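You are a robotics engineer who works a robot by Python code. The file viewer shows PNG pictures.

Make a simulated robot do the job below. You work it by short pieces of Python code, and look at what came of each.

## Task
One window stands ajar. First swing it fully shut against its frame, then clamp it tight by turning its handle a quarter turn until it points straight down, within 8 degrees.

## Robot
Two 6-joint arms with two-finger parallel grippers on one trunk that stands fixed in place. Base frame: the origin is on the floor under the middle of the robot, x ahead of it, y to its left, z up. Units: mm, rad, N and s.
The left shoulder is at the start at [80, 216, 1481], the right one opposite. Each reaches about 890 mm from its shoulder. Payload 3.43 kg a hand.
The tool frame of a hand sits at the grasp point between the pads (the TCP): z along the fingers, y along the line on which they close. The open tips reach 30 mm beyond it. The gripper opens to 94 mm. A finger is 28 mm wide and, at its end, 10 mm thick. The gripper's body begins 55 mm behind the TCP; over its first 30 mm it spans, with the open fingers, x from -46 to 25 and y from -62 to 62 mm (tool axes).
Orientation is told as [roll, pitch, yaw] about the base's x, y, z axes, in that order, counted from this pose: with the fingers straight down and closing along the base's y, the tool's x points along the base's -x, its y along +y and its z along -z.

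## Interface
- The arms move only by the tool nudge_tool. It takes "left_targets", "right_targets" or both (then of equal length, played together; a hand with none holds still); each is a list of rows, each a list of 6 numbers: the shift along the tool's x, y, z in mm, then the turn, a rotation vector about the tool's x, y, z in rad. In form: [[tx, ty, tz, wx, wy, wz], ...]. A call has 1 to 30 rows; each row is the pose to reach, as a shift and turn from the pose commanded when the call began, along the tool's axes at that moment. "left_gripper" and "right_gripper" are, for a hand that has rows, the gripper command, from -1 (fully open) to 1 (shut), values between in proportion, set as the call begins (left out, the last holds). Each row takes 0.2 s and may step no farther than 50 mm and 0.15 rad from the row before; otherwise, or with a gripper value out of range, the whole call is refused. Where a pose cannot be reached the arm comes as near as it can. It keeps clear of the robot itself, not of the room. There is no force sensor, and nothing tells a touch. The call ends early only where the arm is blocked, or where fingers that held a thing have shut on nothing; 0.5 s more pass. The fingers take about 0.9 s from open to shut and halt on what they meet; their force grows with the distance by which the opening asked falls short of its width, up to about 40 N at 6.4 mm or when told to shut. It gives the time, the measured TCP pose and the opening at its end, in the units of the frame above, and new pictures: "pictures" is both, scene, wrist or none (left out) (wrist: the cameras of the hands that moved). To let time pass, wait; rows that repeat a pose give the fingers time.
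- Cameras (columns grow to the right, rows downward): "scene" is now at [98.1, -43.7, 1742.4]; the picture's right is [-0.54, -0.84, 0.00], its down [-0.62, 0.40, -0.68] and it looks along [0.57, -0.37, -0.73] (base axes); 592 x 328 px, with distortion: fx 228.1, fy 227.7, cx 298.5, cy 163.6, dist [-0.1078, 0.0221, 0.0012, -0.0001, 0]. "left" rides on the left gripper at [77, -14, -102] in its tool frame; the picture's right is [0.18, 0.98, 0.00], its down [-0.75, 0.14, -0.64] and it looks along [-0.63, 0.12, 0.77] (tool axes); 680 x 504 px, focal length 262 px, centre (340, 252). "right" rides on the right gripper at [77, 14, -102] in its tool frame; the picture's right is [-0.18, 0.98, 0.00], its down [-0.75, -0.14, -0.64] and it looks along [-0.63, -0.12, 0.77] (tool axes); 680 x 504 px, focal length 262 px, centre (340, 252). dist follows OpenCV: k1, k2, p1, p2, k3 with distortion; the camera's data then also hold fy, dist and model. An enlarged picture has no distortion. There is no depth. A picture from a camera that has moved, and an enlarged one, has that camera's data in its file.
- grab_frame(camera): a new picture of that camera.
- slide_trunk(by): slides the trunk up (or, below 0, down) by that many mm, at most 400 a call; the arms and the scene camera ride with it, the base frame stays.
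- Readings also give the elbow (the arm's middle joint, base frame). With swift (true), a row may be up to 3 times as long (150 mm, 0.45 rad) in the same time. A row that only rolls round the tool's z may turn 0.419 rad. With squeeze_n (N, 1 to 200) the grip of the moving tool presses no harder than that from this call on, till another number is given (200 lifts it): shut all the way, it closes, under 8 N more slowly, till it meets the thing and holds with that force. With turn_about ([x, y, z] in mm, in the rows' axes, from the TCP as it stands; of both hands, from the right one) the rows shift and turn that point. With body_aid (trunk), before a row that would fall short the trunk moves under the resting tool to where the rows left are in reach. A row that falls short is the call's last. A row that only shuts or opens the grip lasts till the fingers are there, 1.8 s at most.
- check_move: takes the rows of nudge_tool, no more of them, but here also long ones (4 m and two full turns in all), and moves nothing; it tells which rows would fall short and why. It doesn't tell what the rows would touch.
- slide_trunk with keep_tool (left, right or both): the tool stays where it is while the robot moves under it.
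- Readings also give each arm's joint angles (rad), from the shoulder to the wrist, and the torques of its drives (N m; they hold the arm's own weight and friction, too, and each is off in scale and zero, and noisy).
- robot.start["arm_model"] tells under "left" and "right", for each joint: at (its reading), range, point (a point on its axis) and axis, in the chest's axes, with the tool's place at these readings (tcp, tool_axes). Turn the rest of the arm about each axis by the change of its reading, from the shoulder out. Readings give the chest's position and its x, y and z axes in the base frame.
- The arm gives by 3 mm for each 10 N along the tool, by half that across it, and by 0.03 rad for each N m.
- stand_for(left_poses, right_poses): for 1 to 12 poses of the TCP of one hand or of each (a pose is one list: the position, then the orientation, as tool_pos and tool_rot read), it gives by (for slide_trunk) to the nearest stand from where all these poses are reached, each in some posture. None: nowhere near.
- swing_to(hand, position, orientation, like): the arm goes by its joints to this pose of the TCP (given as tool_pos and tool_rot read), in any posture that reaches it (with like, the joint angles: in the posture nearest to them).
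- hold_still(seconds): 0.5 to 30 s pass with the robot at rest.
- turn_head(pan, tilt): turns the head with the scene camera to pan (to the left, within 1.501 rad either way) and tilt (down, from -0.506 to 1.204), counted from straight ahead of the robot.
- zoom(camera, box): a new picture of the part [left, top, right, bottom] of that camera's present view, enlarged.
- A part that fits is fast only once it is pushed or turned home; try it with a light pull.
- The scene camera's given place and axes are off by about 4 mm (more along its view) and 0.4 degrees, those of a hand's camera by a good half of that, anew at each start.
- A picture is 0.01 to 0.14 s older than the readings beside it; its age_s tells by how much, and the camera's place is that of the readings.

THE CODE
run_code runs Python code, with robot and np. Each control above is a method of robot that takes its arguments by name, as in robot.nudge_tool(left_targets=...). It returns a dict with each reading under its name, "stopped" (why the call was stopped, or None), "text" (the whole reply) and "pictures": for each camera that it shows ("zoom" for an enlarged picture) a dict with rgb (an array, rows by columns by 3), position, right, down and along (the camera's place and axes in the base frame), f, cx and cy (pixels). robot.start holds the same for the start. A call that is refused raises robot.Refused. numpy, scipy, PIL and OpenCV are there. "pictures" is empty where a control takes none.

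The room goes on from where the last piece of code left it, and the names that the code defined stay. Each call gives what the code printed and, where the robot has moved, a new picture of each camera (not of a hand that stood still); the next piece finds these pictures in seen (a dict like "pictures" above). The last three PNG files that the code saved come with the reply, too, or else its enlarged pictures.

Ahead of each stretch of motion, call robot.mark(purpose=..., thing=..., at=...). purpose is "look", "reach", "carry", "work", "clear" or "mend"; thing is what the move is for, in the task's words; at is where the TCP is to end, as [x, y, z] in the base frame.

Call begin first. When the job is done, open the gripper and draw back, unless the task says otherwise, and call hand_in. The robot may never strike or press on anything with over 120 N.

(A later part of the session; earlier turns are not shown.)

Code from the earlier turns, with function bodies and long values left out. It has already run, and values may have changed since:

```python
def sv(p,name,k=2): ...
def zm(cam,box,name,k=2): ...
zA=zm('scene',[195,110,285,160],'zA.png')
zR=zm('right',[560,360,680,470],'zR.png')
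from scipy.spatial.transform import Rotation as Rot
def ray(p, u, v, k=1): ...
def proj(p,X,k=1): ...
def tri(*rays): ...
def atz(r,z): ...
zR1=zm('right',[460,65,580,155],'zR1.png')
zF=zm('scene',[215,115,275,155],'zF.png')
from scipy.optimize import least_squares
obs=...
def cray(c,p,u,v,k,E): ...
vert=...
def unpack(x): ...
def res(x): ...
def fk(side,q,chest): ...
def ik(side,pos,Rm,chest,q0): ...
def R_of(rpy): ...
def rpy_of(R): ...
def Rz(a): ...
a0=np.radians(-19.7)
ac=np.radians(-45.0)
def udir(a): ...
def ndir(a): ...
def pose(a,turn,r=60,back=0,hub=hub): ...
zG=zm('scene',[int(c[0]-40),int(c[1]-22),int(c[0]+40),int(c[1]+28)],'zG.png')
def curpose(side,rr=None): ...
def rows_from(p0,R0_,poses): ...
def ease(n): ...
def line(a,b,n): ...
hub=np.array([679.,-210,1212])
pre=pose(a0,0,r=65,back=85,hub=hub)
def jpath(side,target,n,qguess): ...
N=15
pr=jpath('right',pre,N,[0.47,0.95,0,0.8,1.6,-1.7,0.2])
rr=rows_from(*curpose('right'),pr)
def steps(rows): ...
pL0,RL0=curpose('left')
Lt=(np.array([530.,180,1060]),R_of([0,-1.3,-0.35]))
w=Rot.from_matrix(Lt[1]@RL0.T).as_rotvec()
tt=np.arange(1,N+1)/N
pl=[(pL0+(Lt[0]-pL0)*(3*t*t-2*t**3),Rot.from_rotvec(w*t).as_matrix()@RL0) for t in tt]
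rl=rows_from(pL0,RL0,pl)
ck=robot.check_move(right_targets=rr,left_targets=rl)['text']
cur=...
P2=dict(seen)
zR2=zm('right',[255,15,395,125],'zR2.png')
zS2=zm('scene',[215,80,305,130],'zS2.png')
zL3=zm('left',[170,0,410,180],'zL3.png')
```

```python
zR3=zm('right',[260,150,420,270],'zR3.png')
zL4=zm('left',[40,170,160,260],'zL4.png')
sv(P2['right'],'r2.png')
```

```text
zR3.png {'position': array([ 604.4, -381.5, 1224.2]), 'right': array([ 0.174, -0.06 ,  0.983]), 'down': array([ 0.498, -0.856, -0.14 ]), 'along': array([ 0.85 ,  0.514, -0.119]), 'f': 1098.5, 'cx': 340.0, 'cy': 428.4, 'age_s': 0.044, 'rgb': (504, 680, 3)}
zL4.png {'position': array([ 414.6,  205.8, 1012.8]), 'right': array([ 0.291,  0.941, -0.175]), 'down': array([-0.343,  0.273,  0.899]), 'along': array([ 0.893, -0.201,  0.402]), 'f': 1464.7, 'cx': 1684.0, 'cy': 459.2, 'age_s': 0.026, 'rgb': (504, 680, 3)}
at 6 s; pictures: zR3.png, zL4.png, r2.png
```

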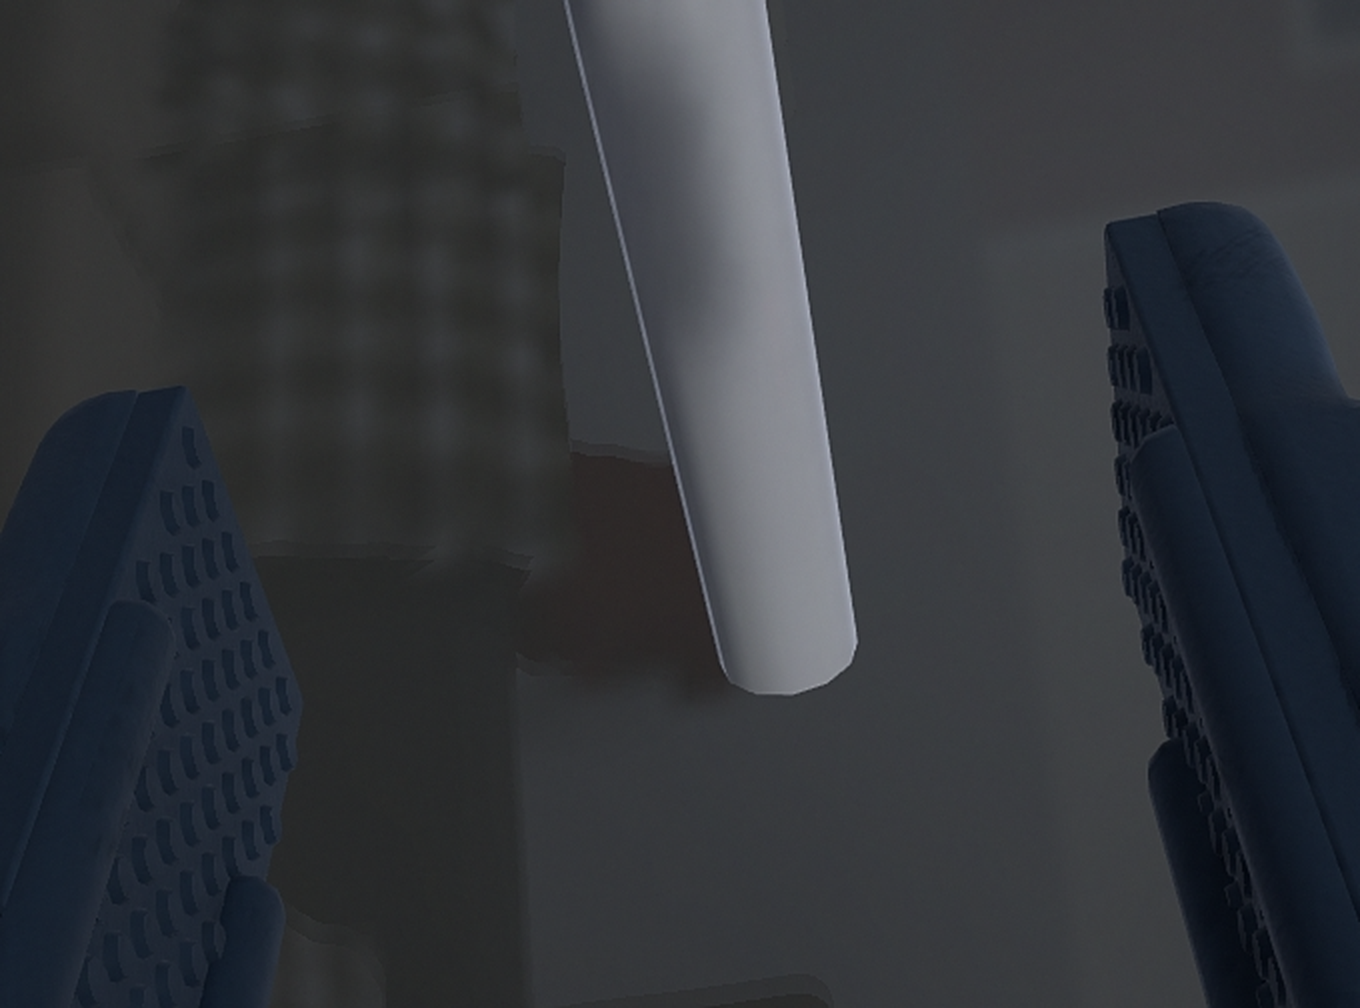

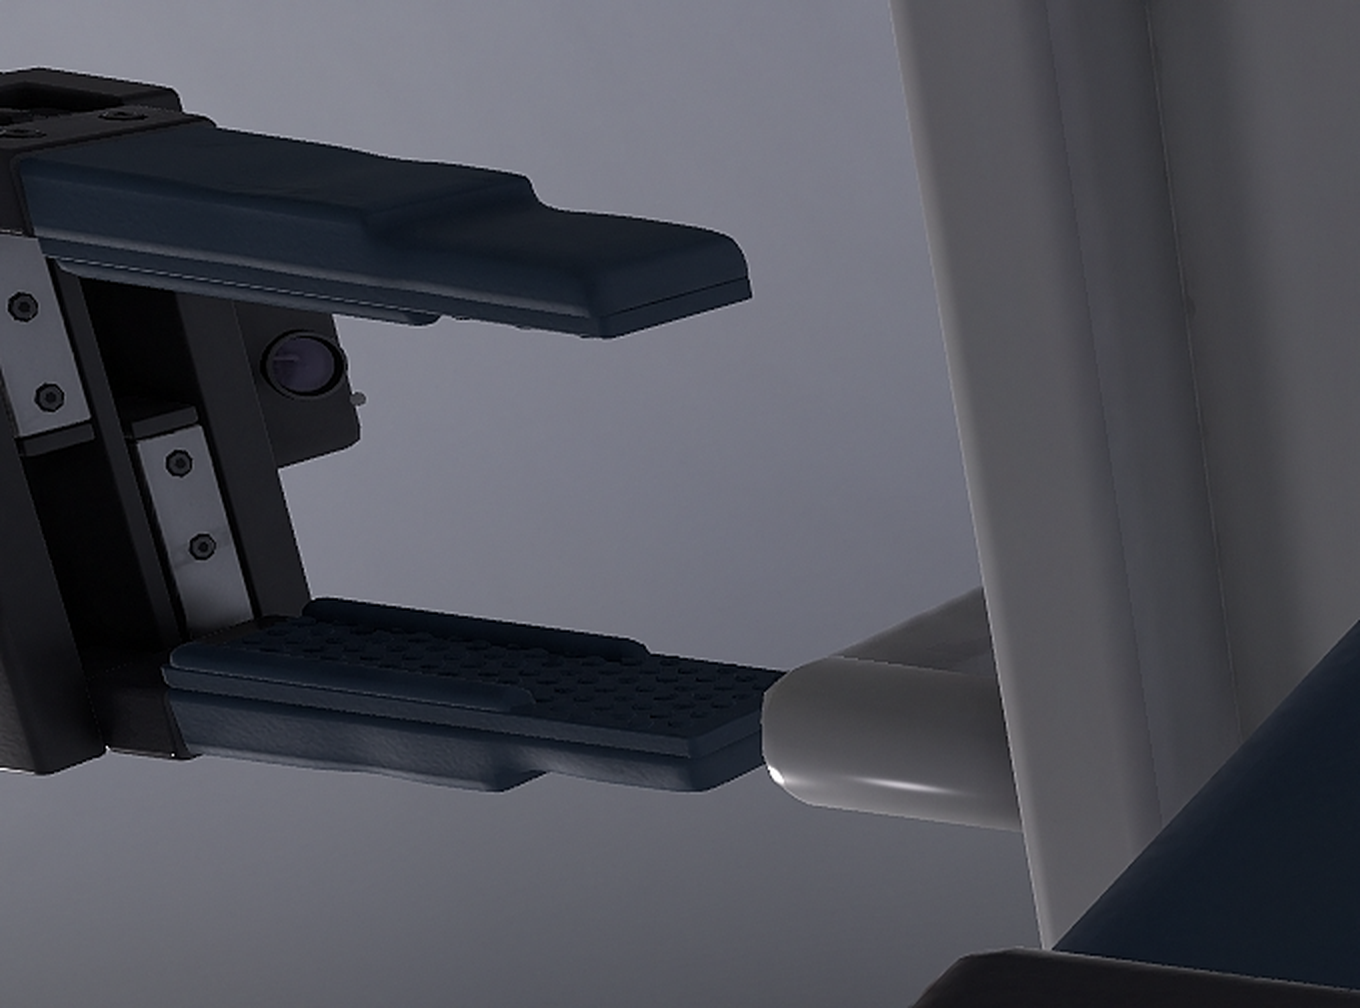

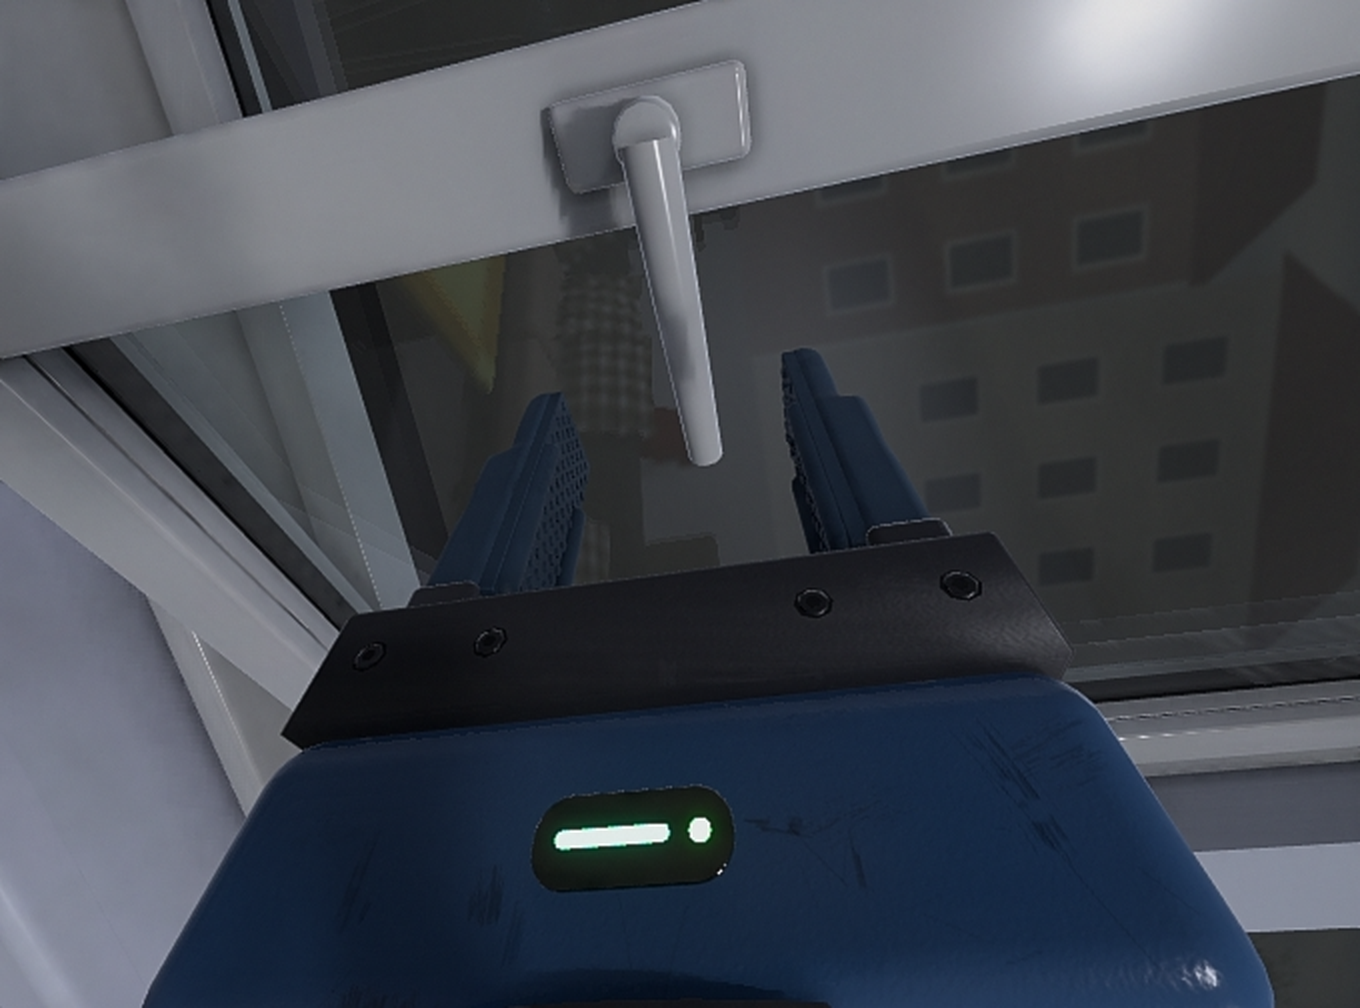

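```python
obs['tip']=[('r',zR,1100,612),('s',zF,570,145),('s',zG,571,162),('r',zR3,790,652),('s',zS2,316,210)]
obs['root']=[('r',zR2,663,511),('s',zS2,361,470),('s',zF,633,488),('s',zG,617,421)]
obs['f1']=[('r',zR3,185,386),('s',zS2,583,442),('l',zL4,606,338)]
obs['f2']=[('r',zR3,302,703),('s',zS2,572,386),('l',zL4,751,298)]
obs['f3']=[('r',zR3,1106,224),('s',zS2,551,228),('l',zL4,692,738)]
obs['pc']=[('r',zR2,1078,180),('s',zS2,166,397),('s',zF,418,431),('s',zG,424,350)]
names=list(obs)
X0={n:tri(*[ray(p,u,v,2) for c,p,u,v in obs[n]]) for n in names}
vert+= [('l',(zL3,1097,0,2),(zL3,935,1005,2)),('l',(zL4,890,0,2),(zL4,1042,948,2)),('r',(P2['right'],0,358,2),(P2['right'],1358,74,2))]
def res2(x):
    E,wa,Pn=unpack(x); r=list(res(x))
    for n,c,a in [('mR','l',(zL3,1097,0,2)),('mR','l',(zL3,935,1005,2)),('lip','l',(zL4,890,0,2)),('lip','r',(zR2,0,101,2))]:
        o,d=cray(c,*a,E); w=Pn[n]-o; r.append((w[0]*d[1]-w[1]*d[0])/np.linalg.norm(d[:2])/1.5)
    return np.array(r)
x0=np.concatenate([np.zeros(18),[-np.pi/4]]+[X0[n][0] for n in names])
sol=least_squares(res2,x0,x_scale='jac',loss='soft_l1'); E,wa,Pn=unpack(sol.x)
print(sol.cost,np.degrees(wa)); print(E); 
pR,RR=curpose('right')
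for n in names: print(n,Pn[n],'raw',X0[n][0],'tool',RR.T@(Pn[n]-pR))
print(sol.fun[-20:])
for c,a,b in [('r',(zR1,670,205,2),(zR1,260,1005,2)),('l',(zL3,410,0,2),(zL3,598,297,2)),('r',(P2['right'],0,457,2),(P2['right'],290,712,2))]:
    A=atz(cray(c,*a,E),828);B=atz(cray(c,*b,E),828);d=B-A; print('sash dir',A,B,np.degrees(np.arctan2(d[1],d[0])))
o,d=cray('s',zA,613,78,2,E)
nw=ndir(wa); fr=Pn['mR']@nw; print('frame',fr)
for off in (0,10,20,25): 
    h=o+d*(fr-off-o@nw)/(d@nw); print(off,h,'off sash face',(h-Pn['lip'])@ndir(a0), np.linalg.norm((h-Pn['inner'])[:2]),np.linalg.norm((h-Pn['mR'])[:2]))
print('far frame corner',atz(cray('l',zL3,644,322,2,E),Pn['mR'][2]))
```

```text
15.373097593566342 -45.07189065315682
{'s': array([-0.899,  1.75 ,  6.816,  0.004,  0.003, -0.007]), 'l': array([ 2.809,  2.05 ,  1.538,  0.   , -0.001,  0.005]), 'r': array([ 0.955,  2.442, -3.53 , -0.   ,  0.003, -0.   ])}
joint [ 703.5   -146.123  741.278] raw [ 703.738 -146.758  739.231] tool [  62.428 -469.113  151.775]
lip [ 668.946 -154.685  816.391] raw [ 669.084 -155.575  814.237] tool [  92.205 -394.065  132.016]
outer [708.504 -89.986 828.929] raw [700.312 -84.781 844.682] tool [  76.574 -381.378  206.196]
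inner [ 688.181 -140.324  832.976] raw [ 681.87  -135.168  846.459] tool [  78.896 -377.431  151.953]
mR [838.075  82.58  826.437] raw [815.383  80.867 860.91 ] tool [  12.172 -383.435  412.163]
mL [806.755 116.971 822.213] raw [792.722 115.411 845.534] tool [  53.186 -387.661  434.107]
gl [825.503 137.624 823.079] raw [811.703 135.275 845.039] tool [  42.426 -386.738  459.838]
tip [ 796.122 -245.425 1212.489] raw [ 799.032 -245.031 1211.912] tool [-57.598   2.105  88.32 ]
root [ 680.761 -210.185 1212.137] raw [ 682.042 -209.008 1212.285] tool [62.905  1.623 82.952]
f1 [ 708.947 -278.407 1178.841] raw [ 707.172 -278.152 1179.163] tool [ 13.493 -31.722  28.144]
f2 [ 734.605 -287.479 1178.959] raw [ 732.359 -286.877 1179.254] tool [-13.721 -31.577  28.175]
f3 [ 708.89  -278.177 1241.663] raw [ 707.536 -278.131 1241.396] tool [13.686 31.1   28.229]
pc [ 683.381 -169.983 1244.248] raw [ 685.539 -168.805 1244.906] tool [ 73.913  33.792 121.658]
[-0.443  0.683  0.085 -0.301 -0.565 -0.053  0.188  0.381  0.169 -0.894
  1.09  -0.227 -0.573  0.383 -2.367 -1.583  0.077  0.141  0.279  0.403]
sash dir [ 670.314 -164.021  828.   ] [ 766.879 -199.25   828.   ] -20.04260357471312
sash dir [ 936.784 -171.833  828.   ] [1259.908 -289.908  828.   ] -20.073185891528325
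sash dir [ 770.122 -192.727  828.   ] [1006.289 -289.12   828.   ] -22.202992462891114
frame 651.671746619527
0 [1308.586 -389.112  897.741] off sash face -5.0867272408942235 668.4290795584637 666.2386903357963
10 [1288.844 -383.481  911.453] off sash face -6.439763042894737 648.01321240033 648.3868349713825
20 [1269.102 -377.849  925.165] off sash face -7.792798844895276 627.604739257266 630.6979302921662
25 [1259.232 -375.034  932.021] off sash face -8.469316745895517 617.403504587649 621.9189345265725
far frame corner [1306.639 -287.951  826.437]
at 6 s; pictures: none, as the robot has not moved
```

```python
a0=np.radians(-20.0); ac=np.radians(-45.05); H=np.array([1265.,-377,0]); hub=np.array([681.3,-209.0,1212.3])
G=pose(a0,0,r=64,back=5,hub=hub); print(G[0])
rr=rows_from(*curpose('right'),line(curpose('right'),G,5))
robot.mark(purpose='reach',thing='window handle',at=[float(v) for v in G[0]])
cur=robot.nudge_tool(right_targets=rr)
def show(r): print({k:v for k,v in r.items() if k.startswith('right_') or k in('stopped','clock','chest position')})
show(cur); free=cur
if np.linalg.norm(curpose('right')[0]-G[0])<5:
    cur=robot.nudge_tool(right_targets=[[0]*6],right_gripper=1); show(cur)
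```

```text
[ 739.73  -235.588 1212.3  ]
{'stopped': None, 'clock': 7.7, 'right_tool_pos': [738.5, -235.6, 1215.5], 'right_tool_rot': [1.568, 0.001, -0.348], 'right_opening': 61.2, 'right_joint angles': [0.347, 0.909, 0.0, 0.925, 1.569, -1.569, 0.262], 'right_joint torques': [2.2, 20.11, 0.77, 5.1, 0.95, 0.13, -0.28], 'right_elbow': [371.4, -320.6, 1170.2], 'chest position': [0.2, -0.1, 1360.5]}
{'stopped': None, 'clock': 9.4, 'right_tool_pos': [737.8, -236.3, 1212.9], 'right_tool_rot': [1.567, 0.002, -0.346], 'right_opening': 16.4, 'right_joint angles': [0.347, 0.911, 0.0, 0.92, 1.569, -1.573, 0.26], 'right_joint torques': [2.2, 23.92, -0.11, 6.22, 1.36, 0.62, -0.21], 'right_elbow': [371.4, -320.6, 1170.2], 'chest position': [0.1, 0.4, 1360.4]}
at 9 s; pictures: scene, right
```

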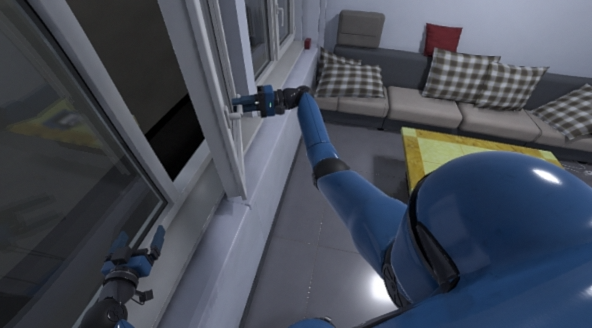

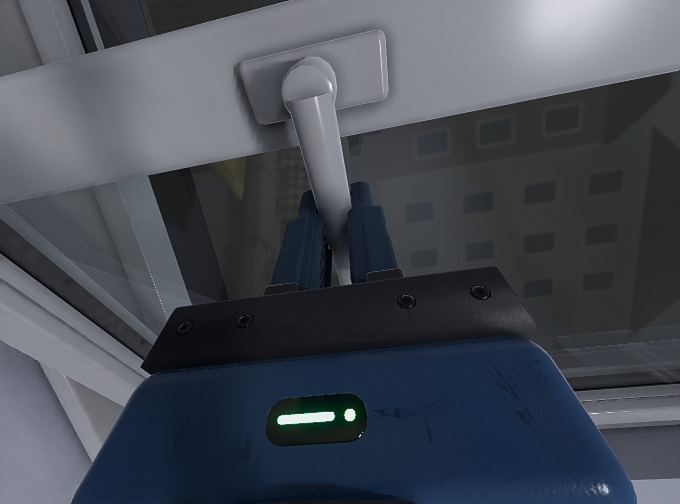

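```python
grip=cur; P3=dict(seen)
zR4=robot.zoom(camera='right',box=[230,15,400,140])['pictures']['zoom']
pG,RG=curpose('right')
def swing(deg,dz=0):
    Rr=Rz(-np.radians(deg)); return H+Rr@(pG-H)+np.array([0,0,dz]),Rr@RG
cmd=(pG,RG)
ps=[swing(23.7*t,-1.5*min(1,3*t)) for t in ease(16)]
rr=rows_from(*cmd,ps); print(steps(rr)); ck=robot.check_move(right_targets=rr)['text']; print(ck)
if ck.startswith('every row'):
    robot.mark(purpose='work',thing='window',at=[float(v) for v in swing(25)[0]])
    cur=robot.nudge_tool(right_targets=rr); cmd=ps[-1]; show(cur); print(cmd[0],rpy_of(cmd[1]))
    L4=robot.grab_frame(camera='left')['pictures']['left']; sv(L4,'l4.png')
    zS4=zm('scene',[140,160,240,215],'zS4.png')
```

```text
(np.float64(17.57735744165233), np.float64(0.032214874862921836))
every row is in reach
{'stopped': None, 'clock': 13.1, 'right_tool_pos': [838.6, -33.5, 1212.5], 'right_tool_rot': [1.575, 0.0, -0.769], 'right_opening': 16.4, 'right_joint angles': [-0.054, 0.878, 0.0, 0.976, 1.286, -0.789, 0.4], 'right_joint torques': [3.52, 22.46, -0.48, 5.97, 0.34, 1.27, -0.27], 'right_elbow': [380.6, -197.5, 1159.6], 'chest position': [-1.2, 1.0, 1361.1]}
[ 838.817  -36.259 1211.4  ] [ 1.567  0.002 -0.76 ]
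zS4.png {'position': array([  97. ,  -42.2, 1622.4]), 'right': array([-0.542, -0.841,  0.001]), 'down': array([-0.617,  0.397, -0.68 ]), 'along': array([ 0.571, -0.369, -0.733]), 'f': 1239.6, 'cx': 912.0, 'cy': 27.0, 'age_s': 0.034, 'rgb': (328, 592, 3)}
at 13 s; pictures: scene, right, l4.png, zS4.png
```

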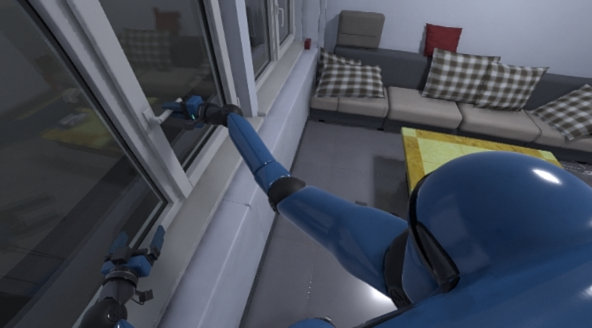

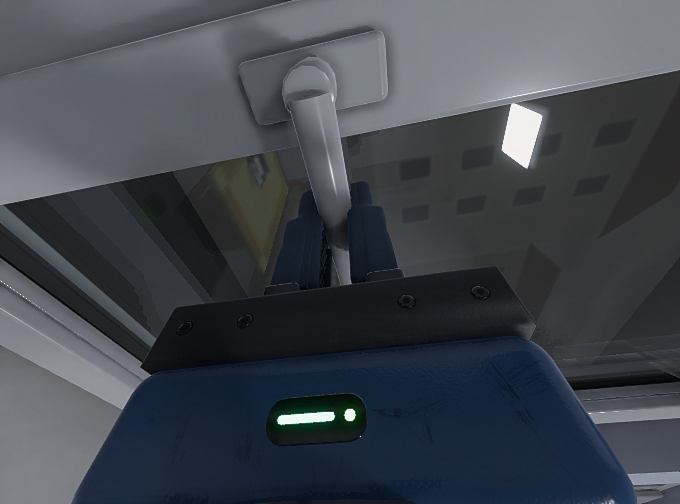

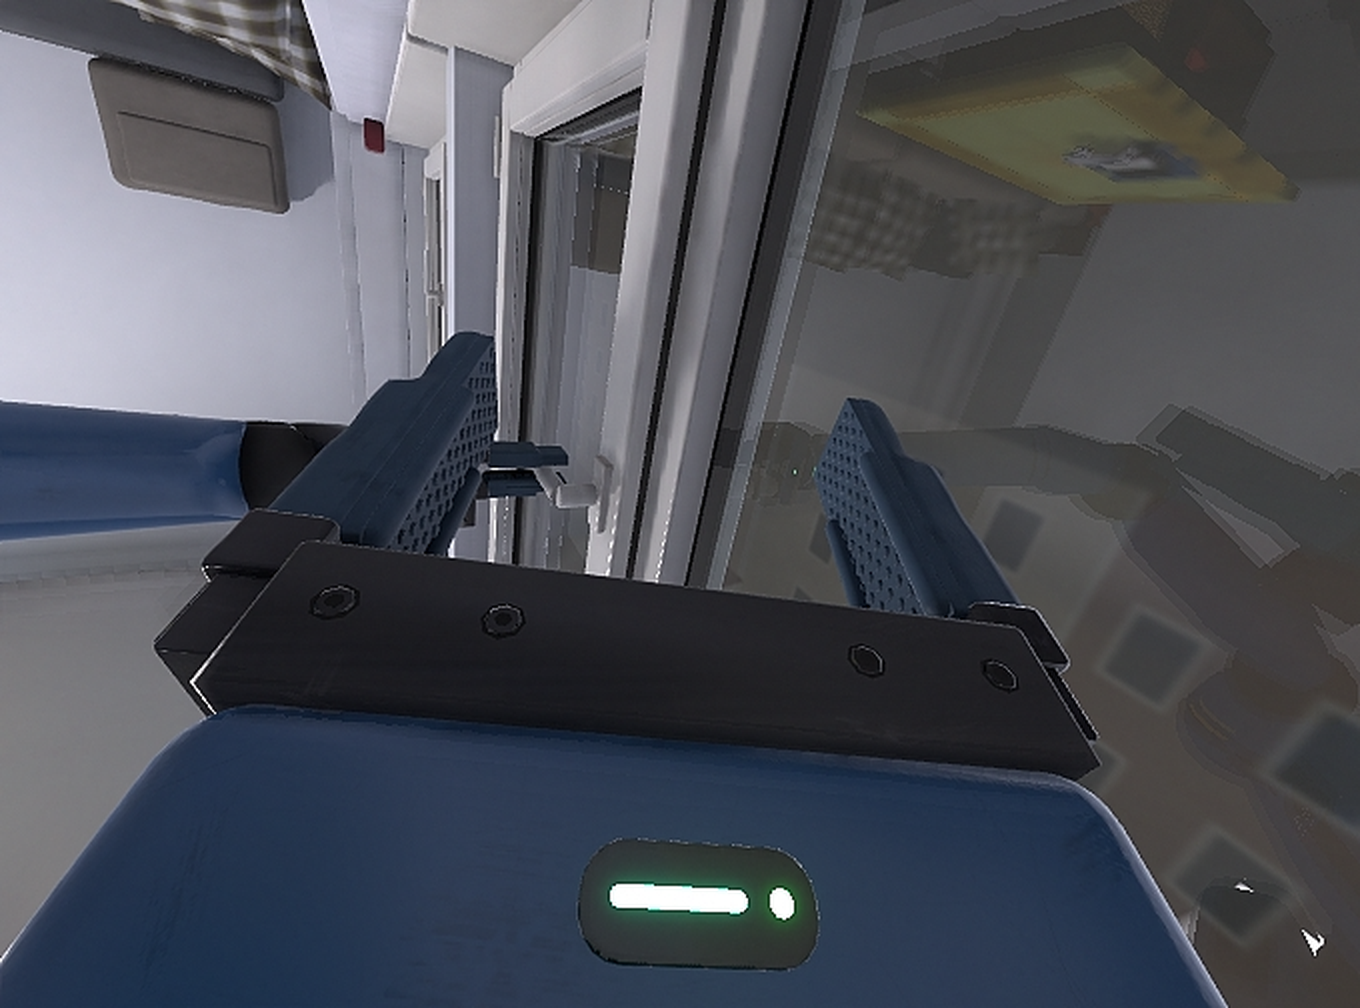

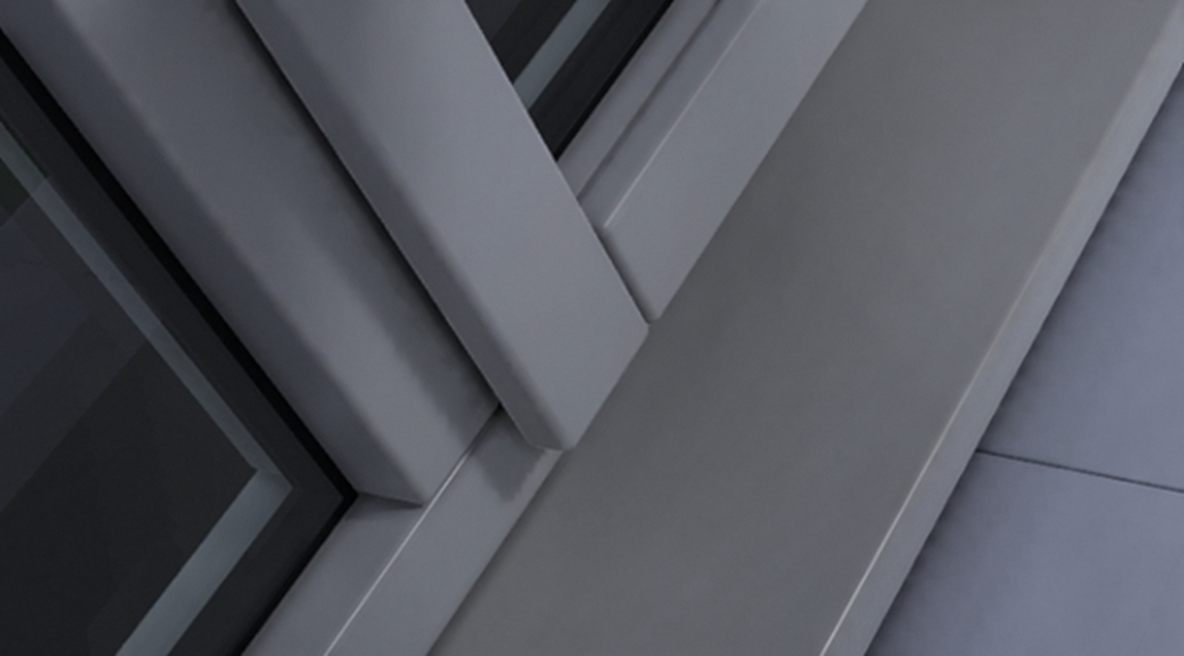

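```python
near=cur
zL5=zm('left',[255,190,375,280],'zL5.png')
zL6=zm('left',[220,10,340,100],'zL6.png')
def jac(q,ch):
    p,R,_=fk('right',q,ch); J=[]
    for i in [0,1,3,4,5,6]:
        qq=np.array(q,float);qq[i]+=1e-4;p2,R2,_=fk('right',qq,ch); J.append(np.r_[(p2-p)/1e-4/1000,Rot.from_matrix(R2@R.T).as_rotvec()/1e-4])
    return np.array(J)
J=jac(cur['right_joint angles'],np.array(cur['chest position']))
print('torque per N along normal',J[:,:3]@ndir(ac),' along wall',J[:,:3]@udir(ac),'up',J[:,2])
```

```text
zL5.png {'position': array([ 413.4,  208.2, 1015. ]), 'right': array([ 0.288,  0.941, -0.176]), 'down': array([-0.344,  0.274,  0.898]), 'along': array([ 0.893, -0.198,  0.403]), 'f': 1464.7, 'cx': 480.0, 'cy': 347.2, 'age_s': 0.036, 'rgb': (504, 680, 3)}
zL6.png {'position': array([ 413.4,  208.2, 1015. ]), 'right': array([ 0.288,  0.941, -0.176]), 'down': array([-0.344,  0.274,  0.898]), 'along': array([ 0.893, -0.198,  0.403]), 'f': 1464.7, 'cx': 676.0, 'cy': 1355.2, 'age_s': 0.036, 'rgb': (504, 680, 3)}
torque per N along normal [-0.408  0.111 -0.041 -0.002  0.003 -0.   ]  along wall [ 0.665  0.099 -0.036 -0.057  0.189 -0.   ] up [ 0.     0.768  0.465  0.134  0.08  -0.   ]
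at 13 s; pictures: zL5.png, zL6.png
```

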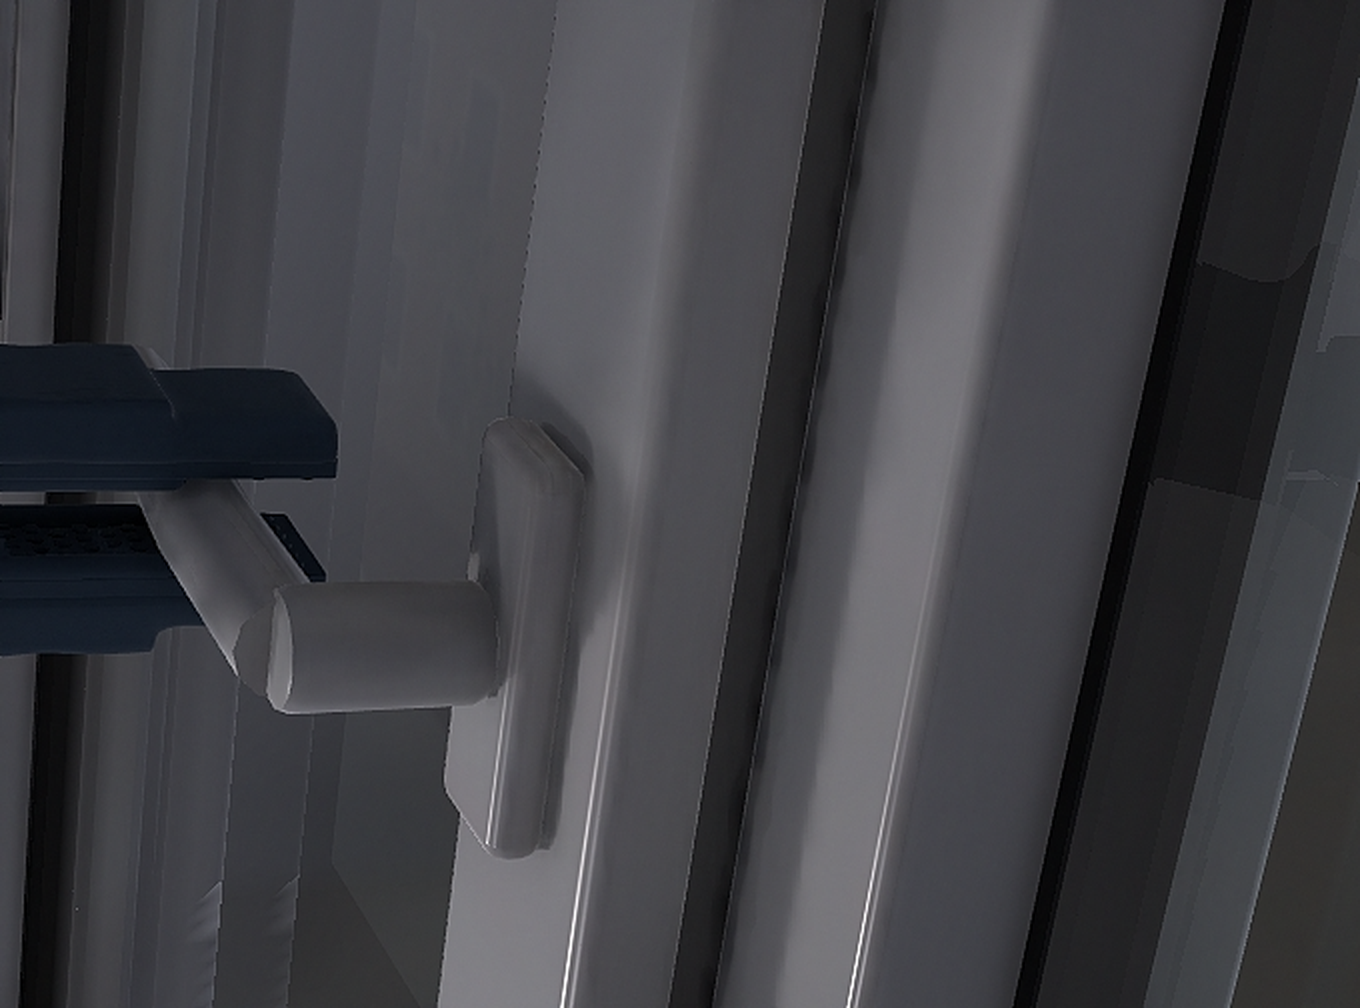

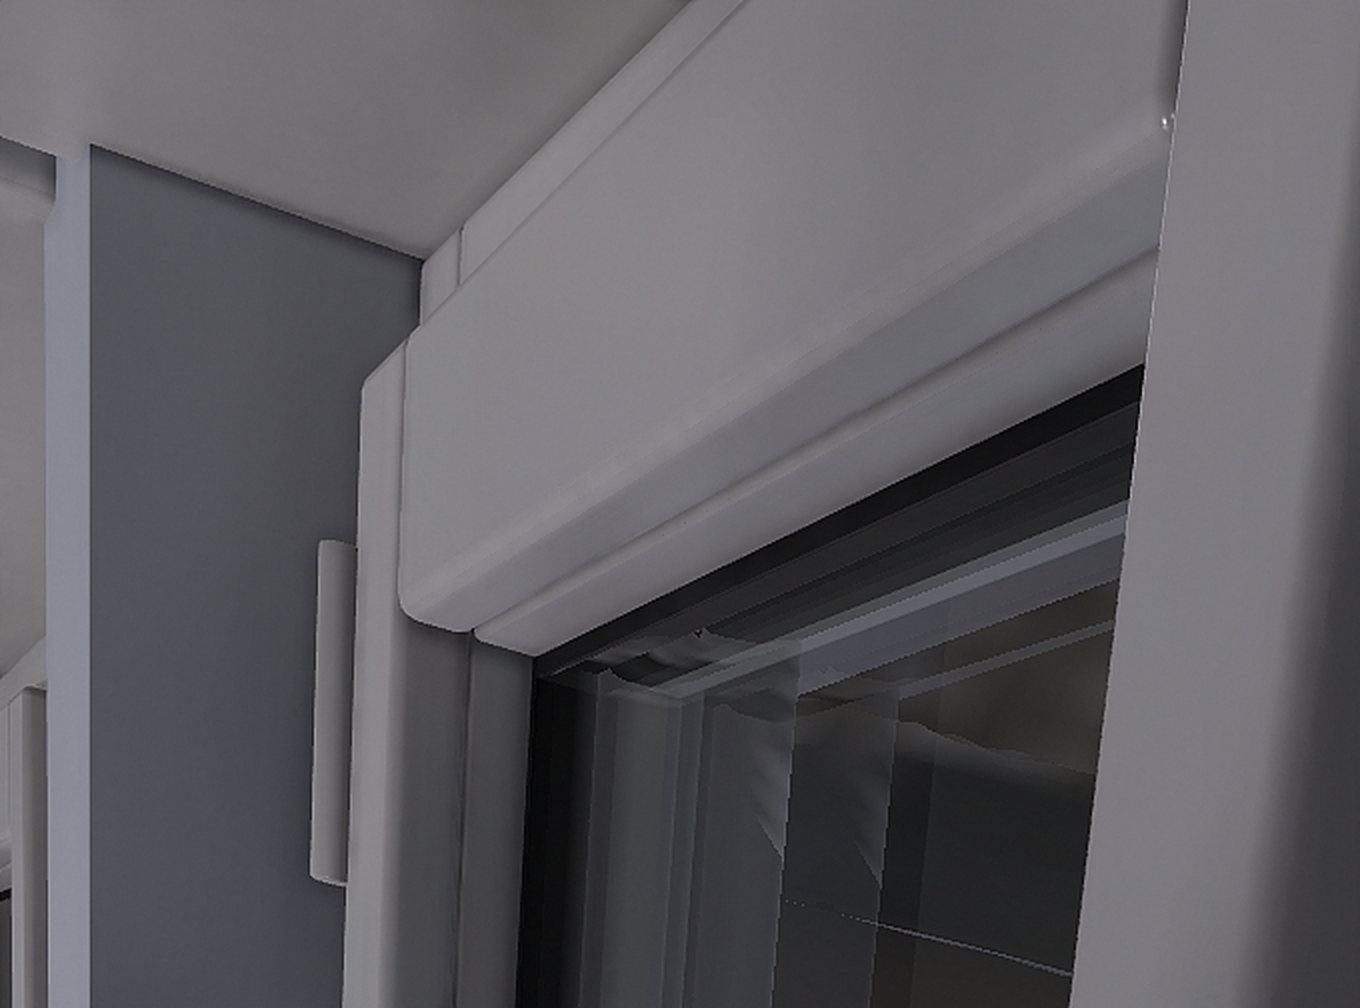

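```python
ps=[swing(23.7+1.8*t,-1.5) for t in (0.3,0.6,0.85,1)]
rr=rows_from(*cmd,ps)
robot.mark(purpose='work',thing='window',at=[float(v) for v in ps[-1][0]])
cur=robot.nudge_tool(right_targets=rr); cmd=ps[-1]; show(cur); print(cmd[0],rpy_of(cmd[1]))
print('lag in tool axes',cmd[1].T@(cmd[0]-curpose('right')[0]),'advance',(curpose('right')[0]-curpose('right',near)[0])@ndir(ac))
zL7=zm('left',[255,190,375,280],'zL7.png')
zS5=zm('scene',[140,160,240,215],'zS5.png')
```

```text
{'stopped': None, 'clock': 14.4, 'right_tool_pos': [844.3, -27.5, 1212.6], 'right_tool_rot': [1.57, 0.0, -0.784], 'right_opening': 16.4, 'right_joint angles': [-0.072, 0.902, 0.0, 0.927, 1.281, -0.754, 0.387], 'right_joint torques': [-0.04, 27.64, -0.11, 6.36, 0.68, 2.14, -0.12], 'right_elbow': [387.6, -194.2, 1164.3], 'chest position': [-3.9, -1.3, 1361.6]}
[ 849.73   -23.041 1211.4  ] [ 1.567  0.002 -0.791]
lag in tool axes [-0.649 -1.172  7.001] advance 8.272961069602074
zL7.png {'position': array([ 410.4,  206.4, 1016.3]), 'right': array([ 0.29 ,  0.941, -0.174]), 'down': array([-0.346,  0.273,  0.897]), 'along': array([ 0.892, -0.2  ,  0.405]), 'f': 1464.7, 'cx': 480.0, 'cy': 347.2, 'age_s': 0.041, 'rgb': (504, 680, 3)}
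zS5.png {'position': array([  93.4,  -45.4, 1622.5]), 'right': array([-0.543, -0.84 , -0.002]), 'down': array([-0.615,  0.399, -0.681]), 'along': array([ 0.573, -0.368, -0.733]), 'f': 1239.6, 'cx': 912.0, 'cy': 27.0, 'age_s': 0.039, 'rgb': (328, 592, 3)}
at 14 s; pictures: scene, right, zL7.png, zS5.png
```

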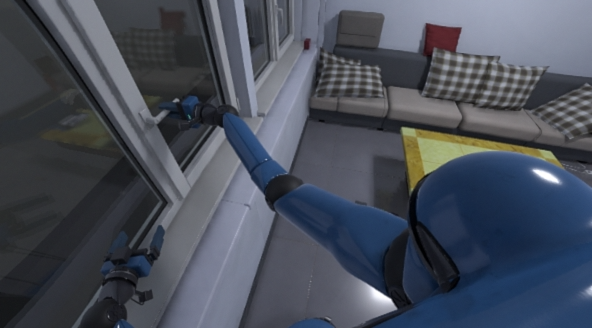

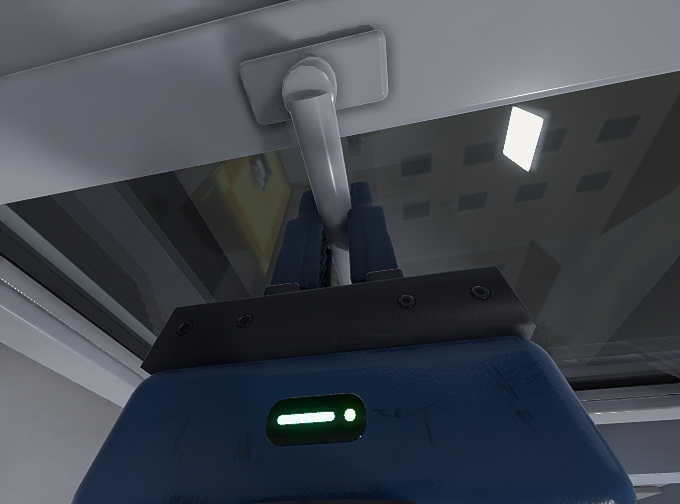

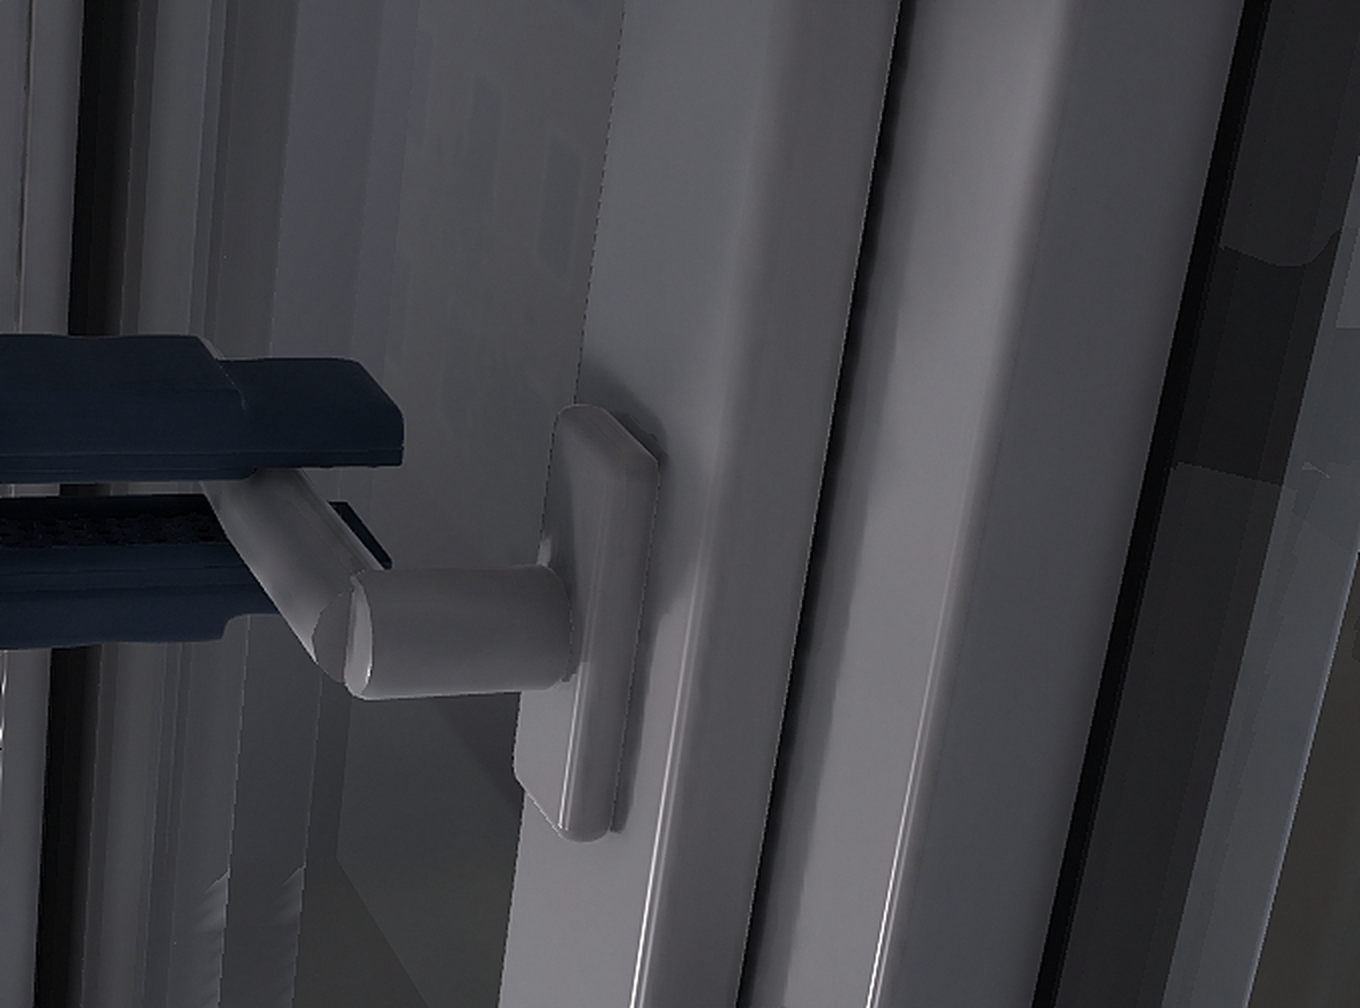

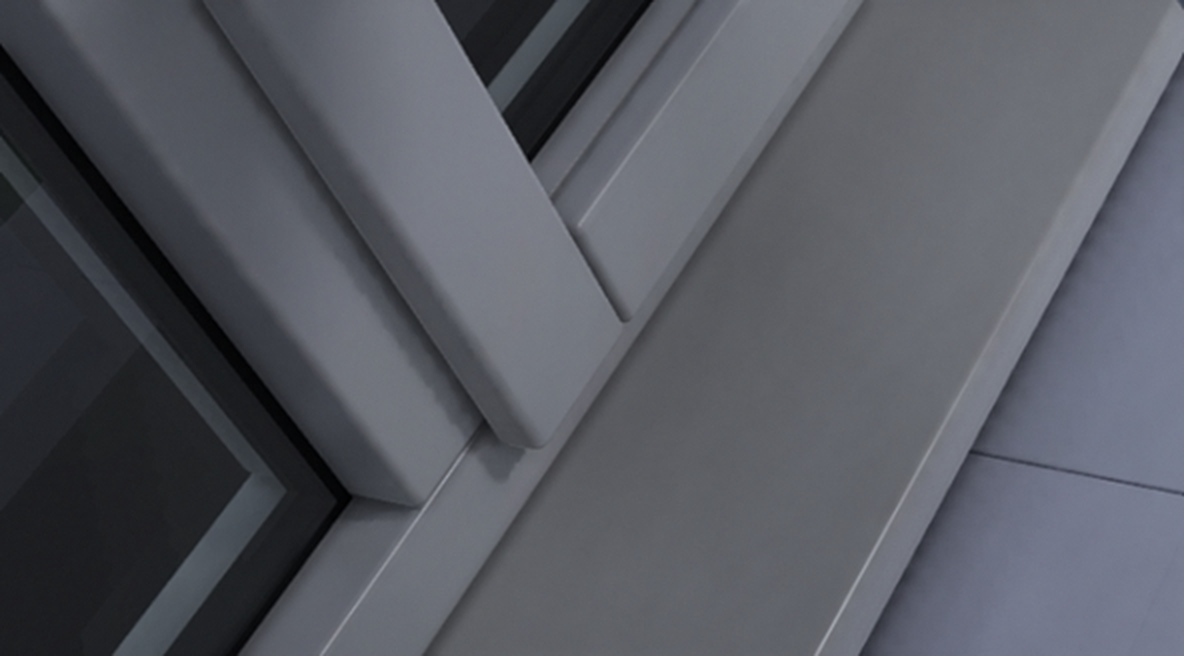

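```python
press1=cur
ps=[swing(25.5+0.45*t,-1.5) for t in (0.5,1)]
rr=rows_from(*cmd,ps)
robot.mark(purpose='work',thing='window',at=[float(v) for v in ps[-1][0]])
cur=robot.nudge_tool(right_targets=rr); cmd=ps[-1]; show(cur); print(cmd[0],rpy_of(cmd[1]))
print('lag in tool axes',cmd[1].T@(cmd[0]-curpose('right')[0]),'advance',(curpose('right')[0]-curpose('right',press1)[0])@ndir(ac))
zL8=zm('left',[255,190,375,280],'zL8.png')
zS6=zm('scene',[140,160,240,215],'zS6.png')
```

```text
{'stopped': None, 'clock': 15.1, 'right_tool_pos': [844.3, -27.4, 1212.6], 'right_tool_rot': [1.57, 0.0, -0.787], 'right_opening': 16.4, 'right_joint angles': [-0.073, 0.908, 0.0, 0.916, 1.283, -0.747, 0.382], 'right_joint torques': [-0.35, 28.73, -0.11, 6.46, 0.67, 2.52, -0.17], 'right_elbow': [387.4, -192.5, 1166.6], 'chest position': [-4.8, -3.6, 1360.0]}
[ 852.523  -19.79  1211.4  ] [ 1.567  0.002 -0.799]
lag in tool axes [-0.284 -1.157 11.205] advance 0.0706489444943847
zL8.png {'position': array([ 408.9,  204.2, 1015.5]), 'right': array([ 0.293,  0.941, -0.172]), 'down': array([-0.346,  0.272,  0.898]), 'along': array([ 0.891, -0.203,  0.405]), 'f': 1464.7, 'cx': 480.0, 'cy': 347.2, 'age_s': 0.028, 'rgb': (504, 680, 3)}
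zS6.png {'position': array([  91.3,  -47.1, 1622.5]), 'right': array([-0.542, -0.84 , -0.004]), 'down': array([-0.614,  0.399, -0.681]), 'along': array([ 0.574, -0.367, -0.732]), 'f': 1239.6, 'cx': 912.0, 'cy': 27.0, 'age_s': 0.026, 'rgb': (328, 592, 3)}
at 15 s; pictures: scene, zL8.png, zS6.png
```

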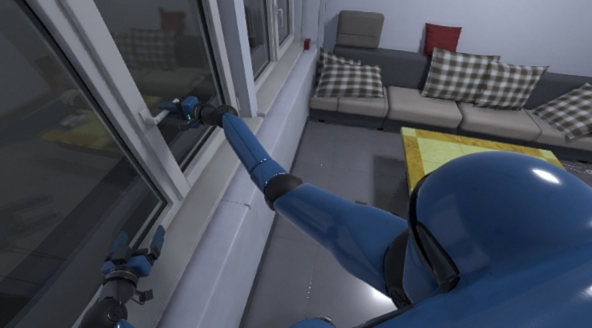

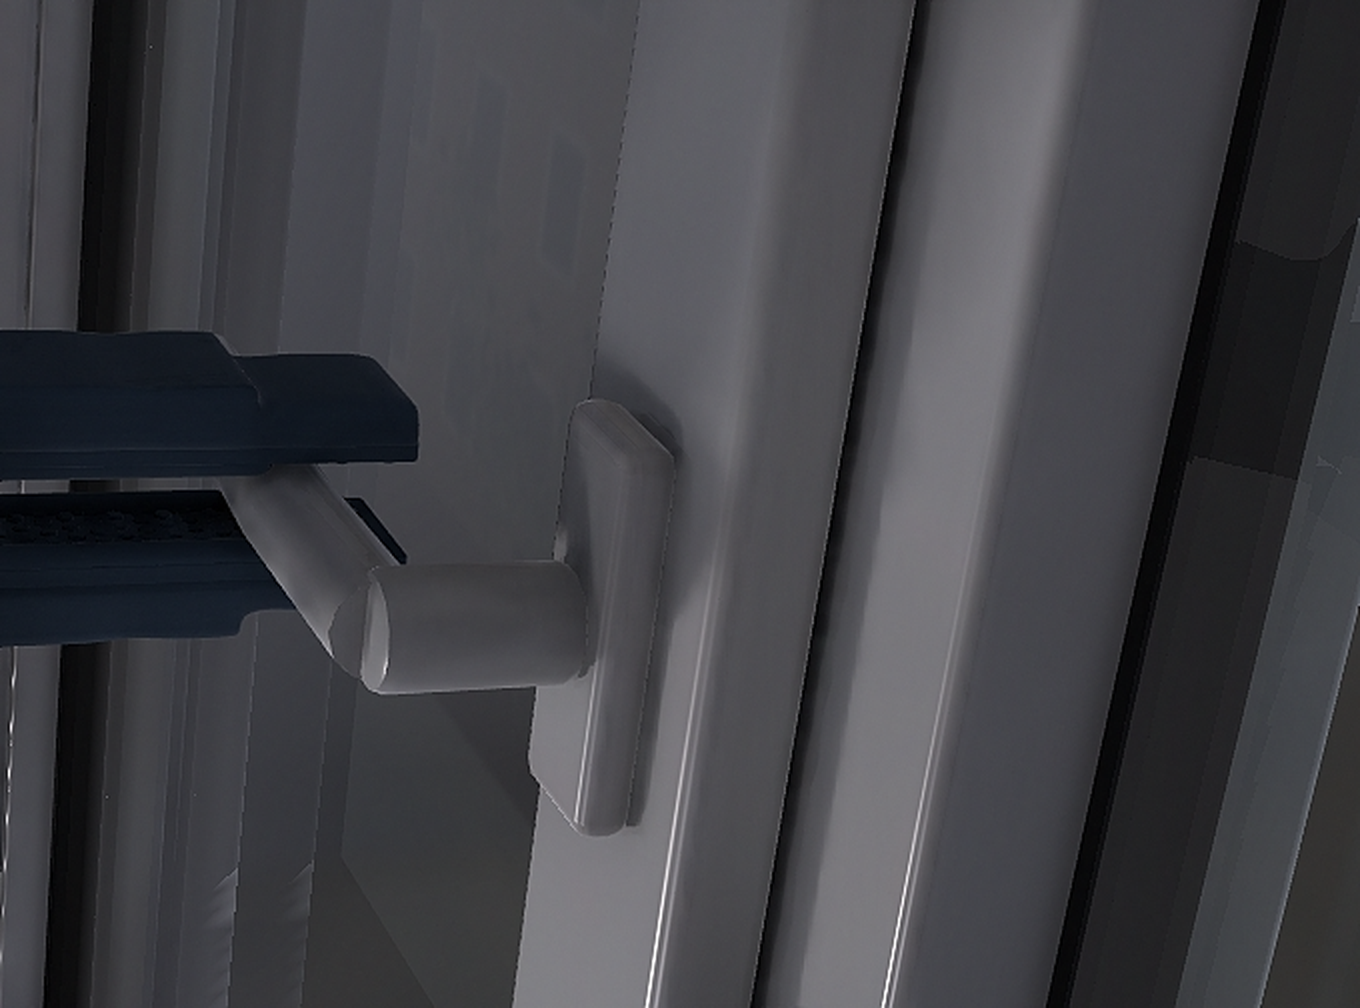

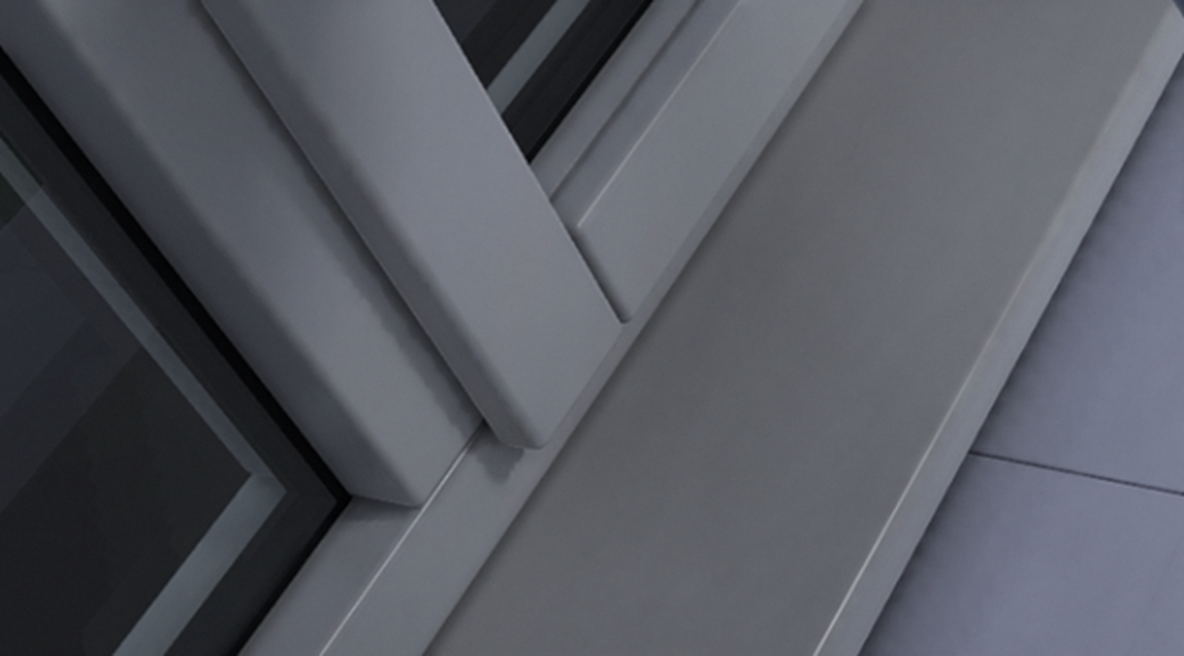

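```python
shut=cur
pS,RS=curpose('right'); hub_t=RG.T@(hub-pG); hubS=pS+RS@hub_t; n=ndir(ac); u=udir(ac)
o,d=cray('r',P3['right'],308.5,97.5,1,E); ot=RG.T@(o-pG); dt=RG.T@d
print('hub in tool',hub_t,'camera check',ot+dt*(hub_t[2]-ot[2])/dt[2],'hub',hubS)
def turn(deg,press,du=0,dz=0):
    Rt=Rot.from_rotvec(n*np.radians(deg)).as_matrix()
    return hubS+Rt@(pS-hubS)+n*press+u*du+np.array([0,0,dz]), Rt@RS
ps=[]
for i,t in enumerate(ease(16)):
    k=min(1,(i+1)/4); ps.append(turn(90*t,11-4.5*k,-2.5*k,-1.2))
rr=rows_from(*cmd,ps); print(steps(rr)); ck=robot.check_move(right_targets=rr)['text']; print(ck)
if ck.startswith('every row'):
    robot.mark(purpose='work',thing='window handle',at=[float(v) for v in ps[-1][0]])
    cur=robot.nudge_tool(right_targets=rr); cmd=ps[-1]; show(cur); print(cmd[0])
    pc,Rc=curpose('right'); print('turned',np.degrees(Rot.from_matrix(Rc@RS.T).as_rotvec()@n),'pos angle',np.degrees(np.arctan2(-(pc-hubS)[2],(pc-hubS)@u)),'normal',(pc-pS)@n)
    zL9=zm('left',[235,160,385,275],'zL9.png')
```

```text
hub in tool [62.409 -0.7    6.524] camera check [59.561  2.127  6.524] hub [ 804.861   21.405 1211.895]
(np.float64(7.629917289174338), np.float64(0.12233496783388))
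every row is in reach
{'stopped': None, 'clock': 19.0, 'right_tool_pos': [812.7, 4.8, 1153.9], 'right_tool_rot': [1.735, 1.515, -0.664], 'right_opening': 23.0, 'right_joint angles': [-0.148, 0.728, 0.0, 1.08, 1.246, -0.634, 1.913], 'right_joint torques': [-12.58, 13.97, -0.19, 3.51, 1.97, -3.6, 1.06], 'right_elbow': [343.4, -176.4, 1115.5], 'chest position': [0.7, -5.7, 1360.2]}
[ 803.544   22.627 1148.291]
turned 86.8195074572621 pos angle 73.39887858316945 normal 0.38489503279239057
zL9.png {'position': array([ 415.8,  201.5, 1014.9]), 'right': array([ 0.291,  0.941, -0.172]), 'down': array([-0.341,  0.27 ,  0.9  ]), 'along': array([ 0.894, -0.203,  0.4  ]), 'f': 1146.3, 'cx': 471.5, 'cy': 403.2, 'age_s': 0.026, 'rgb': (504, 680, 3)}
at 19 s; pictures: scene, right, left, zL9.png
```

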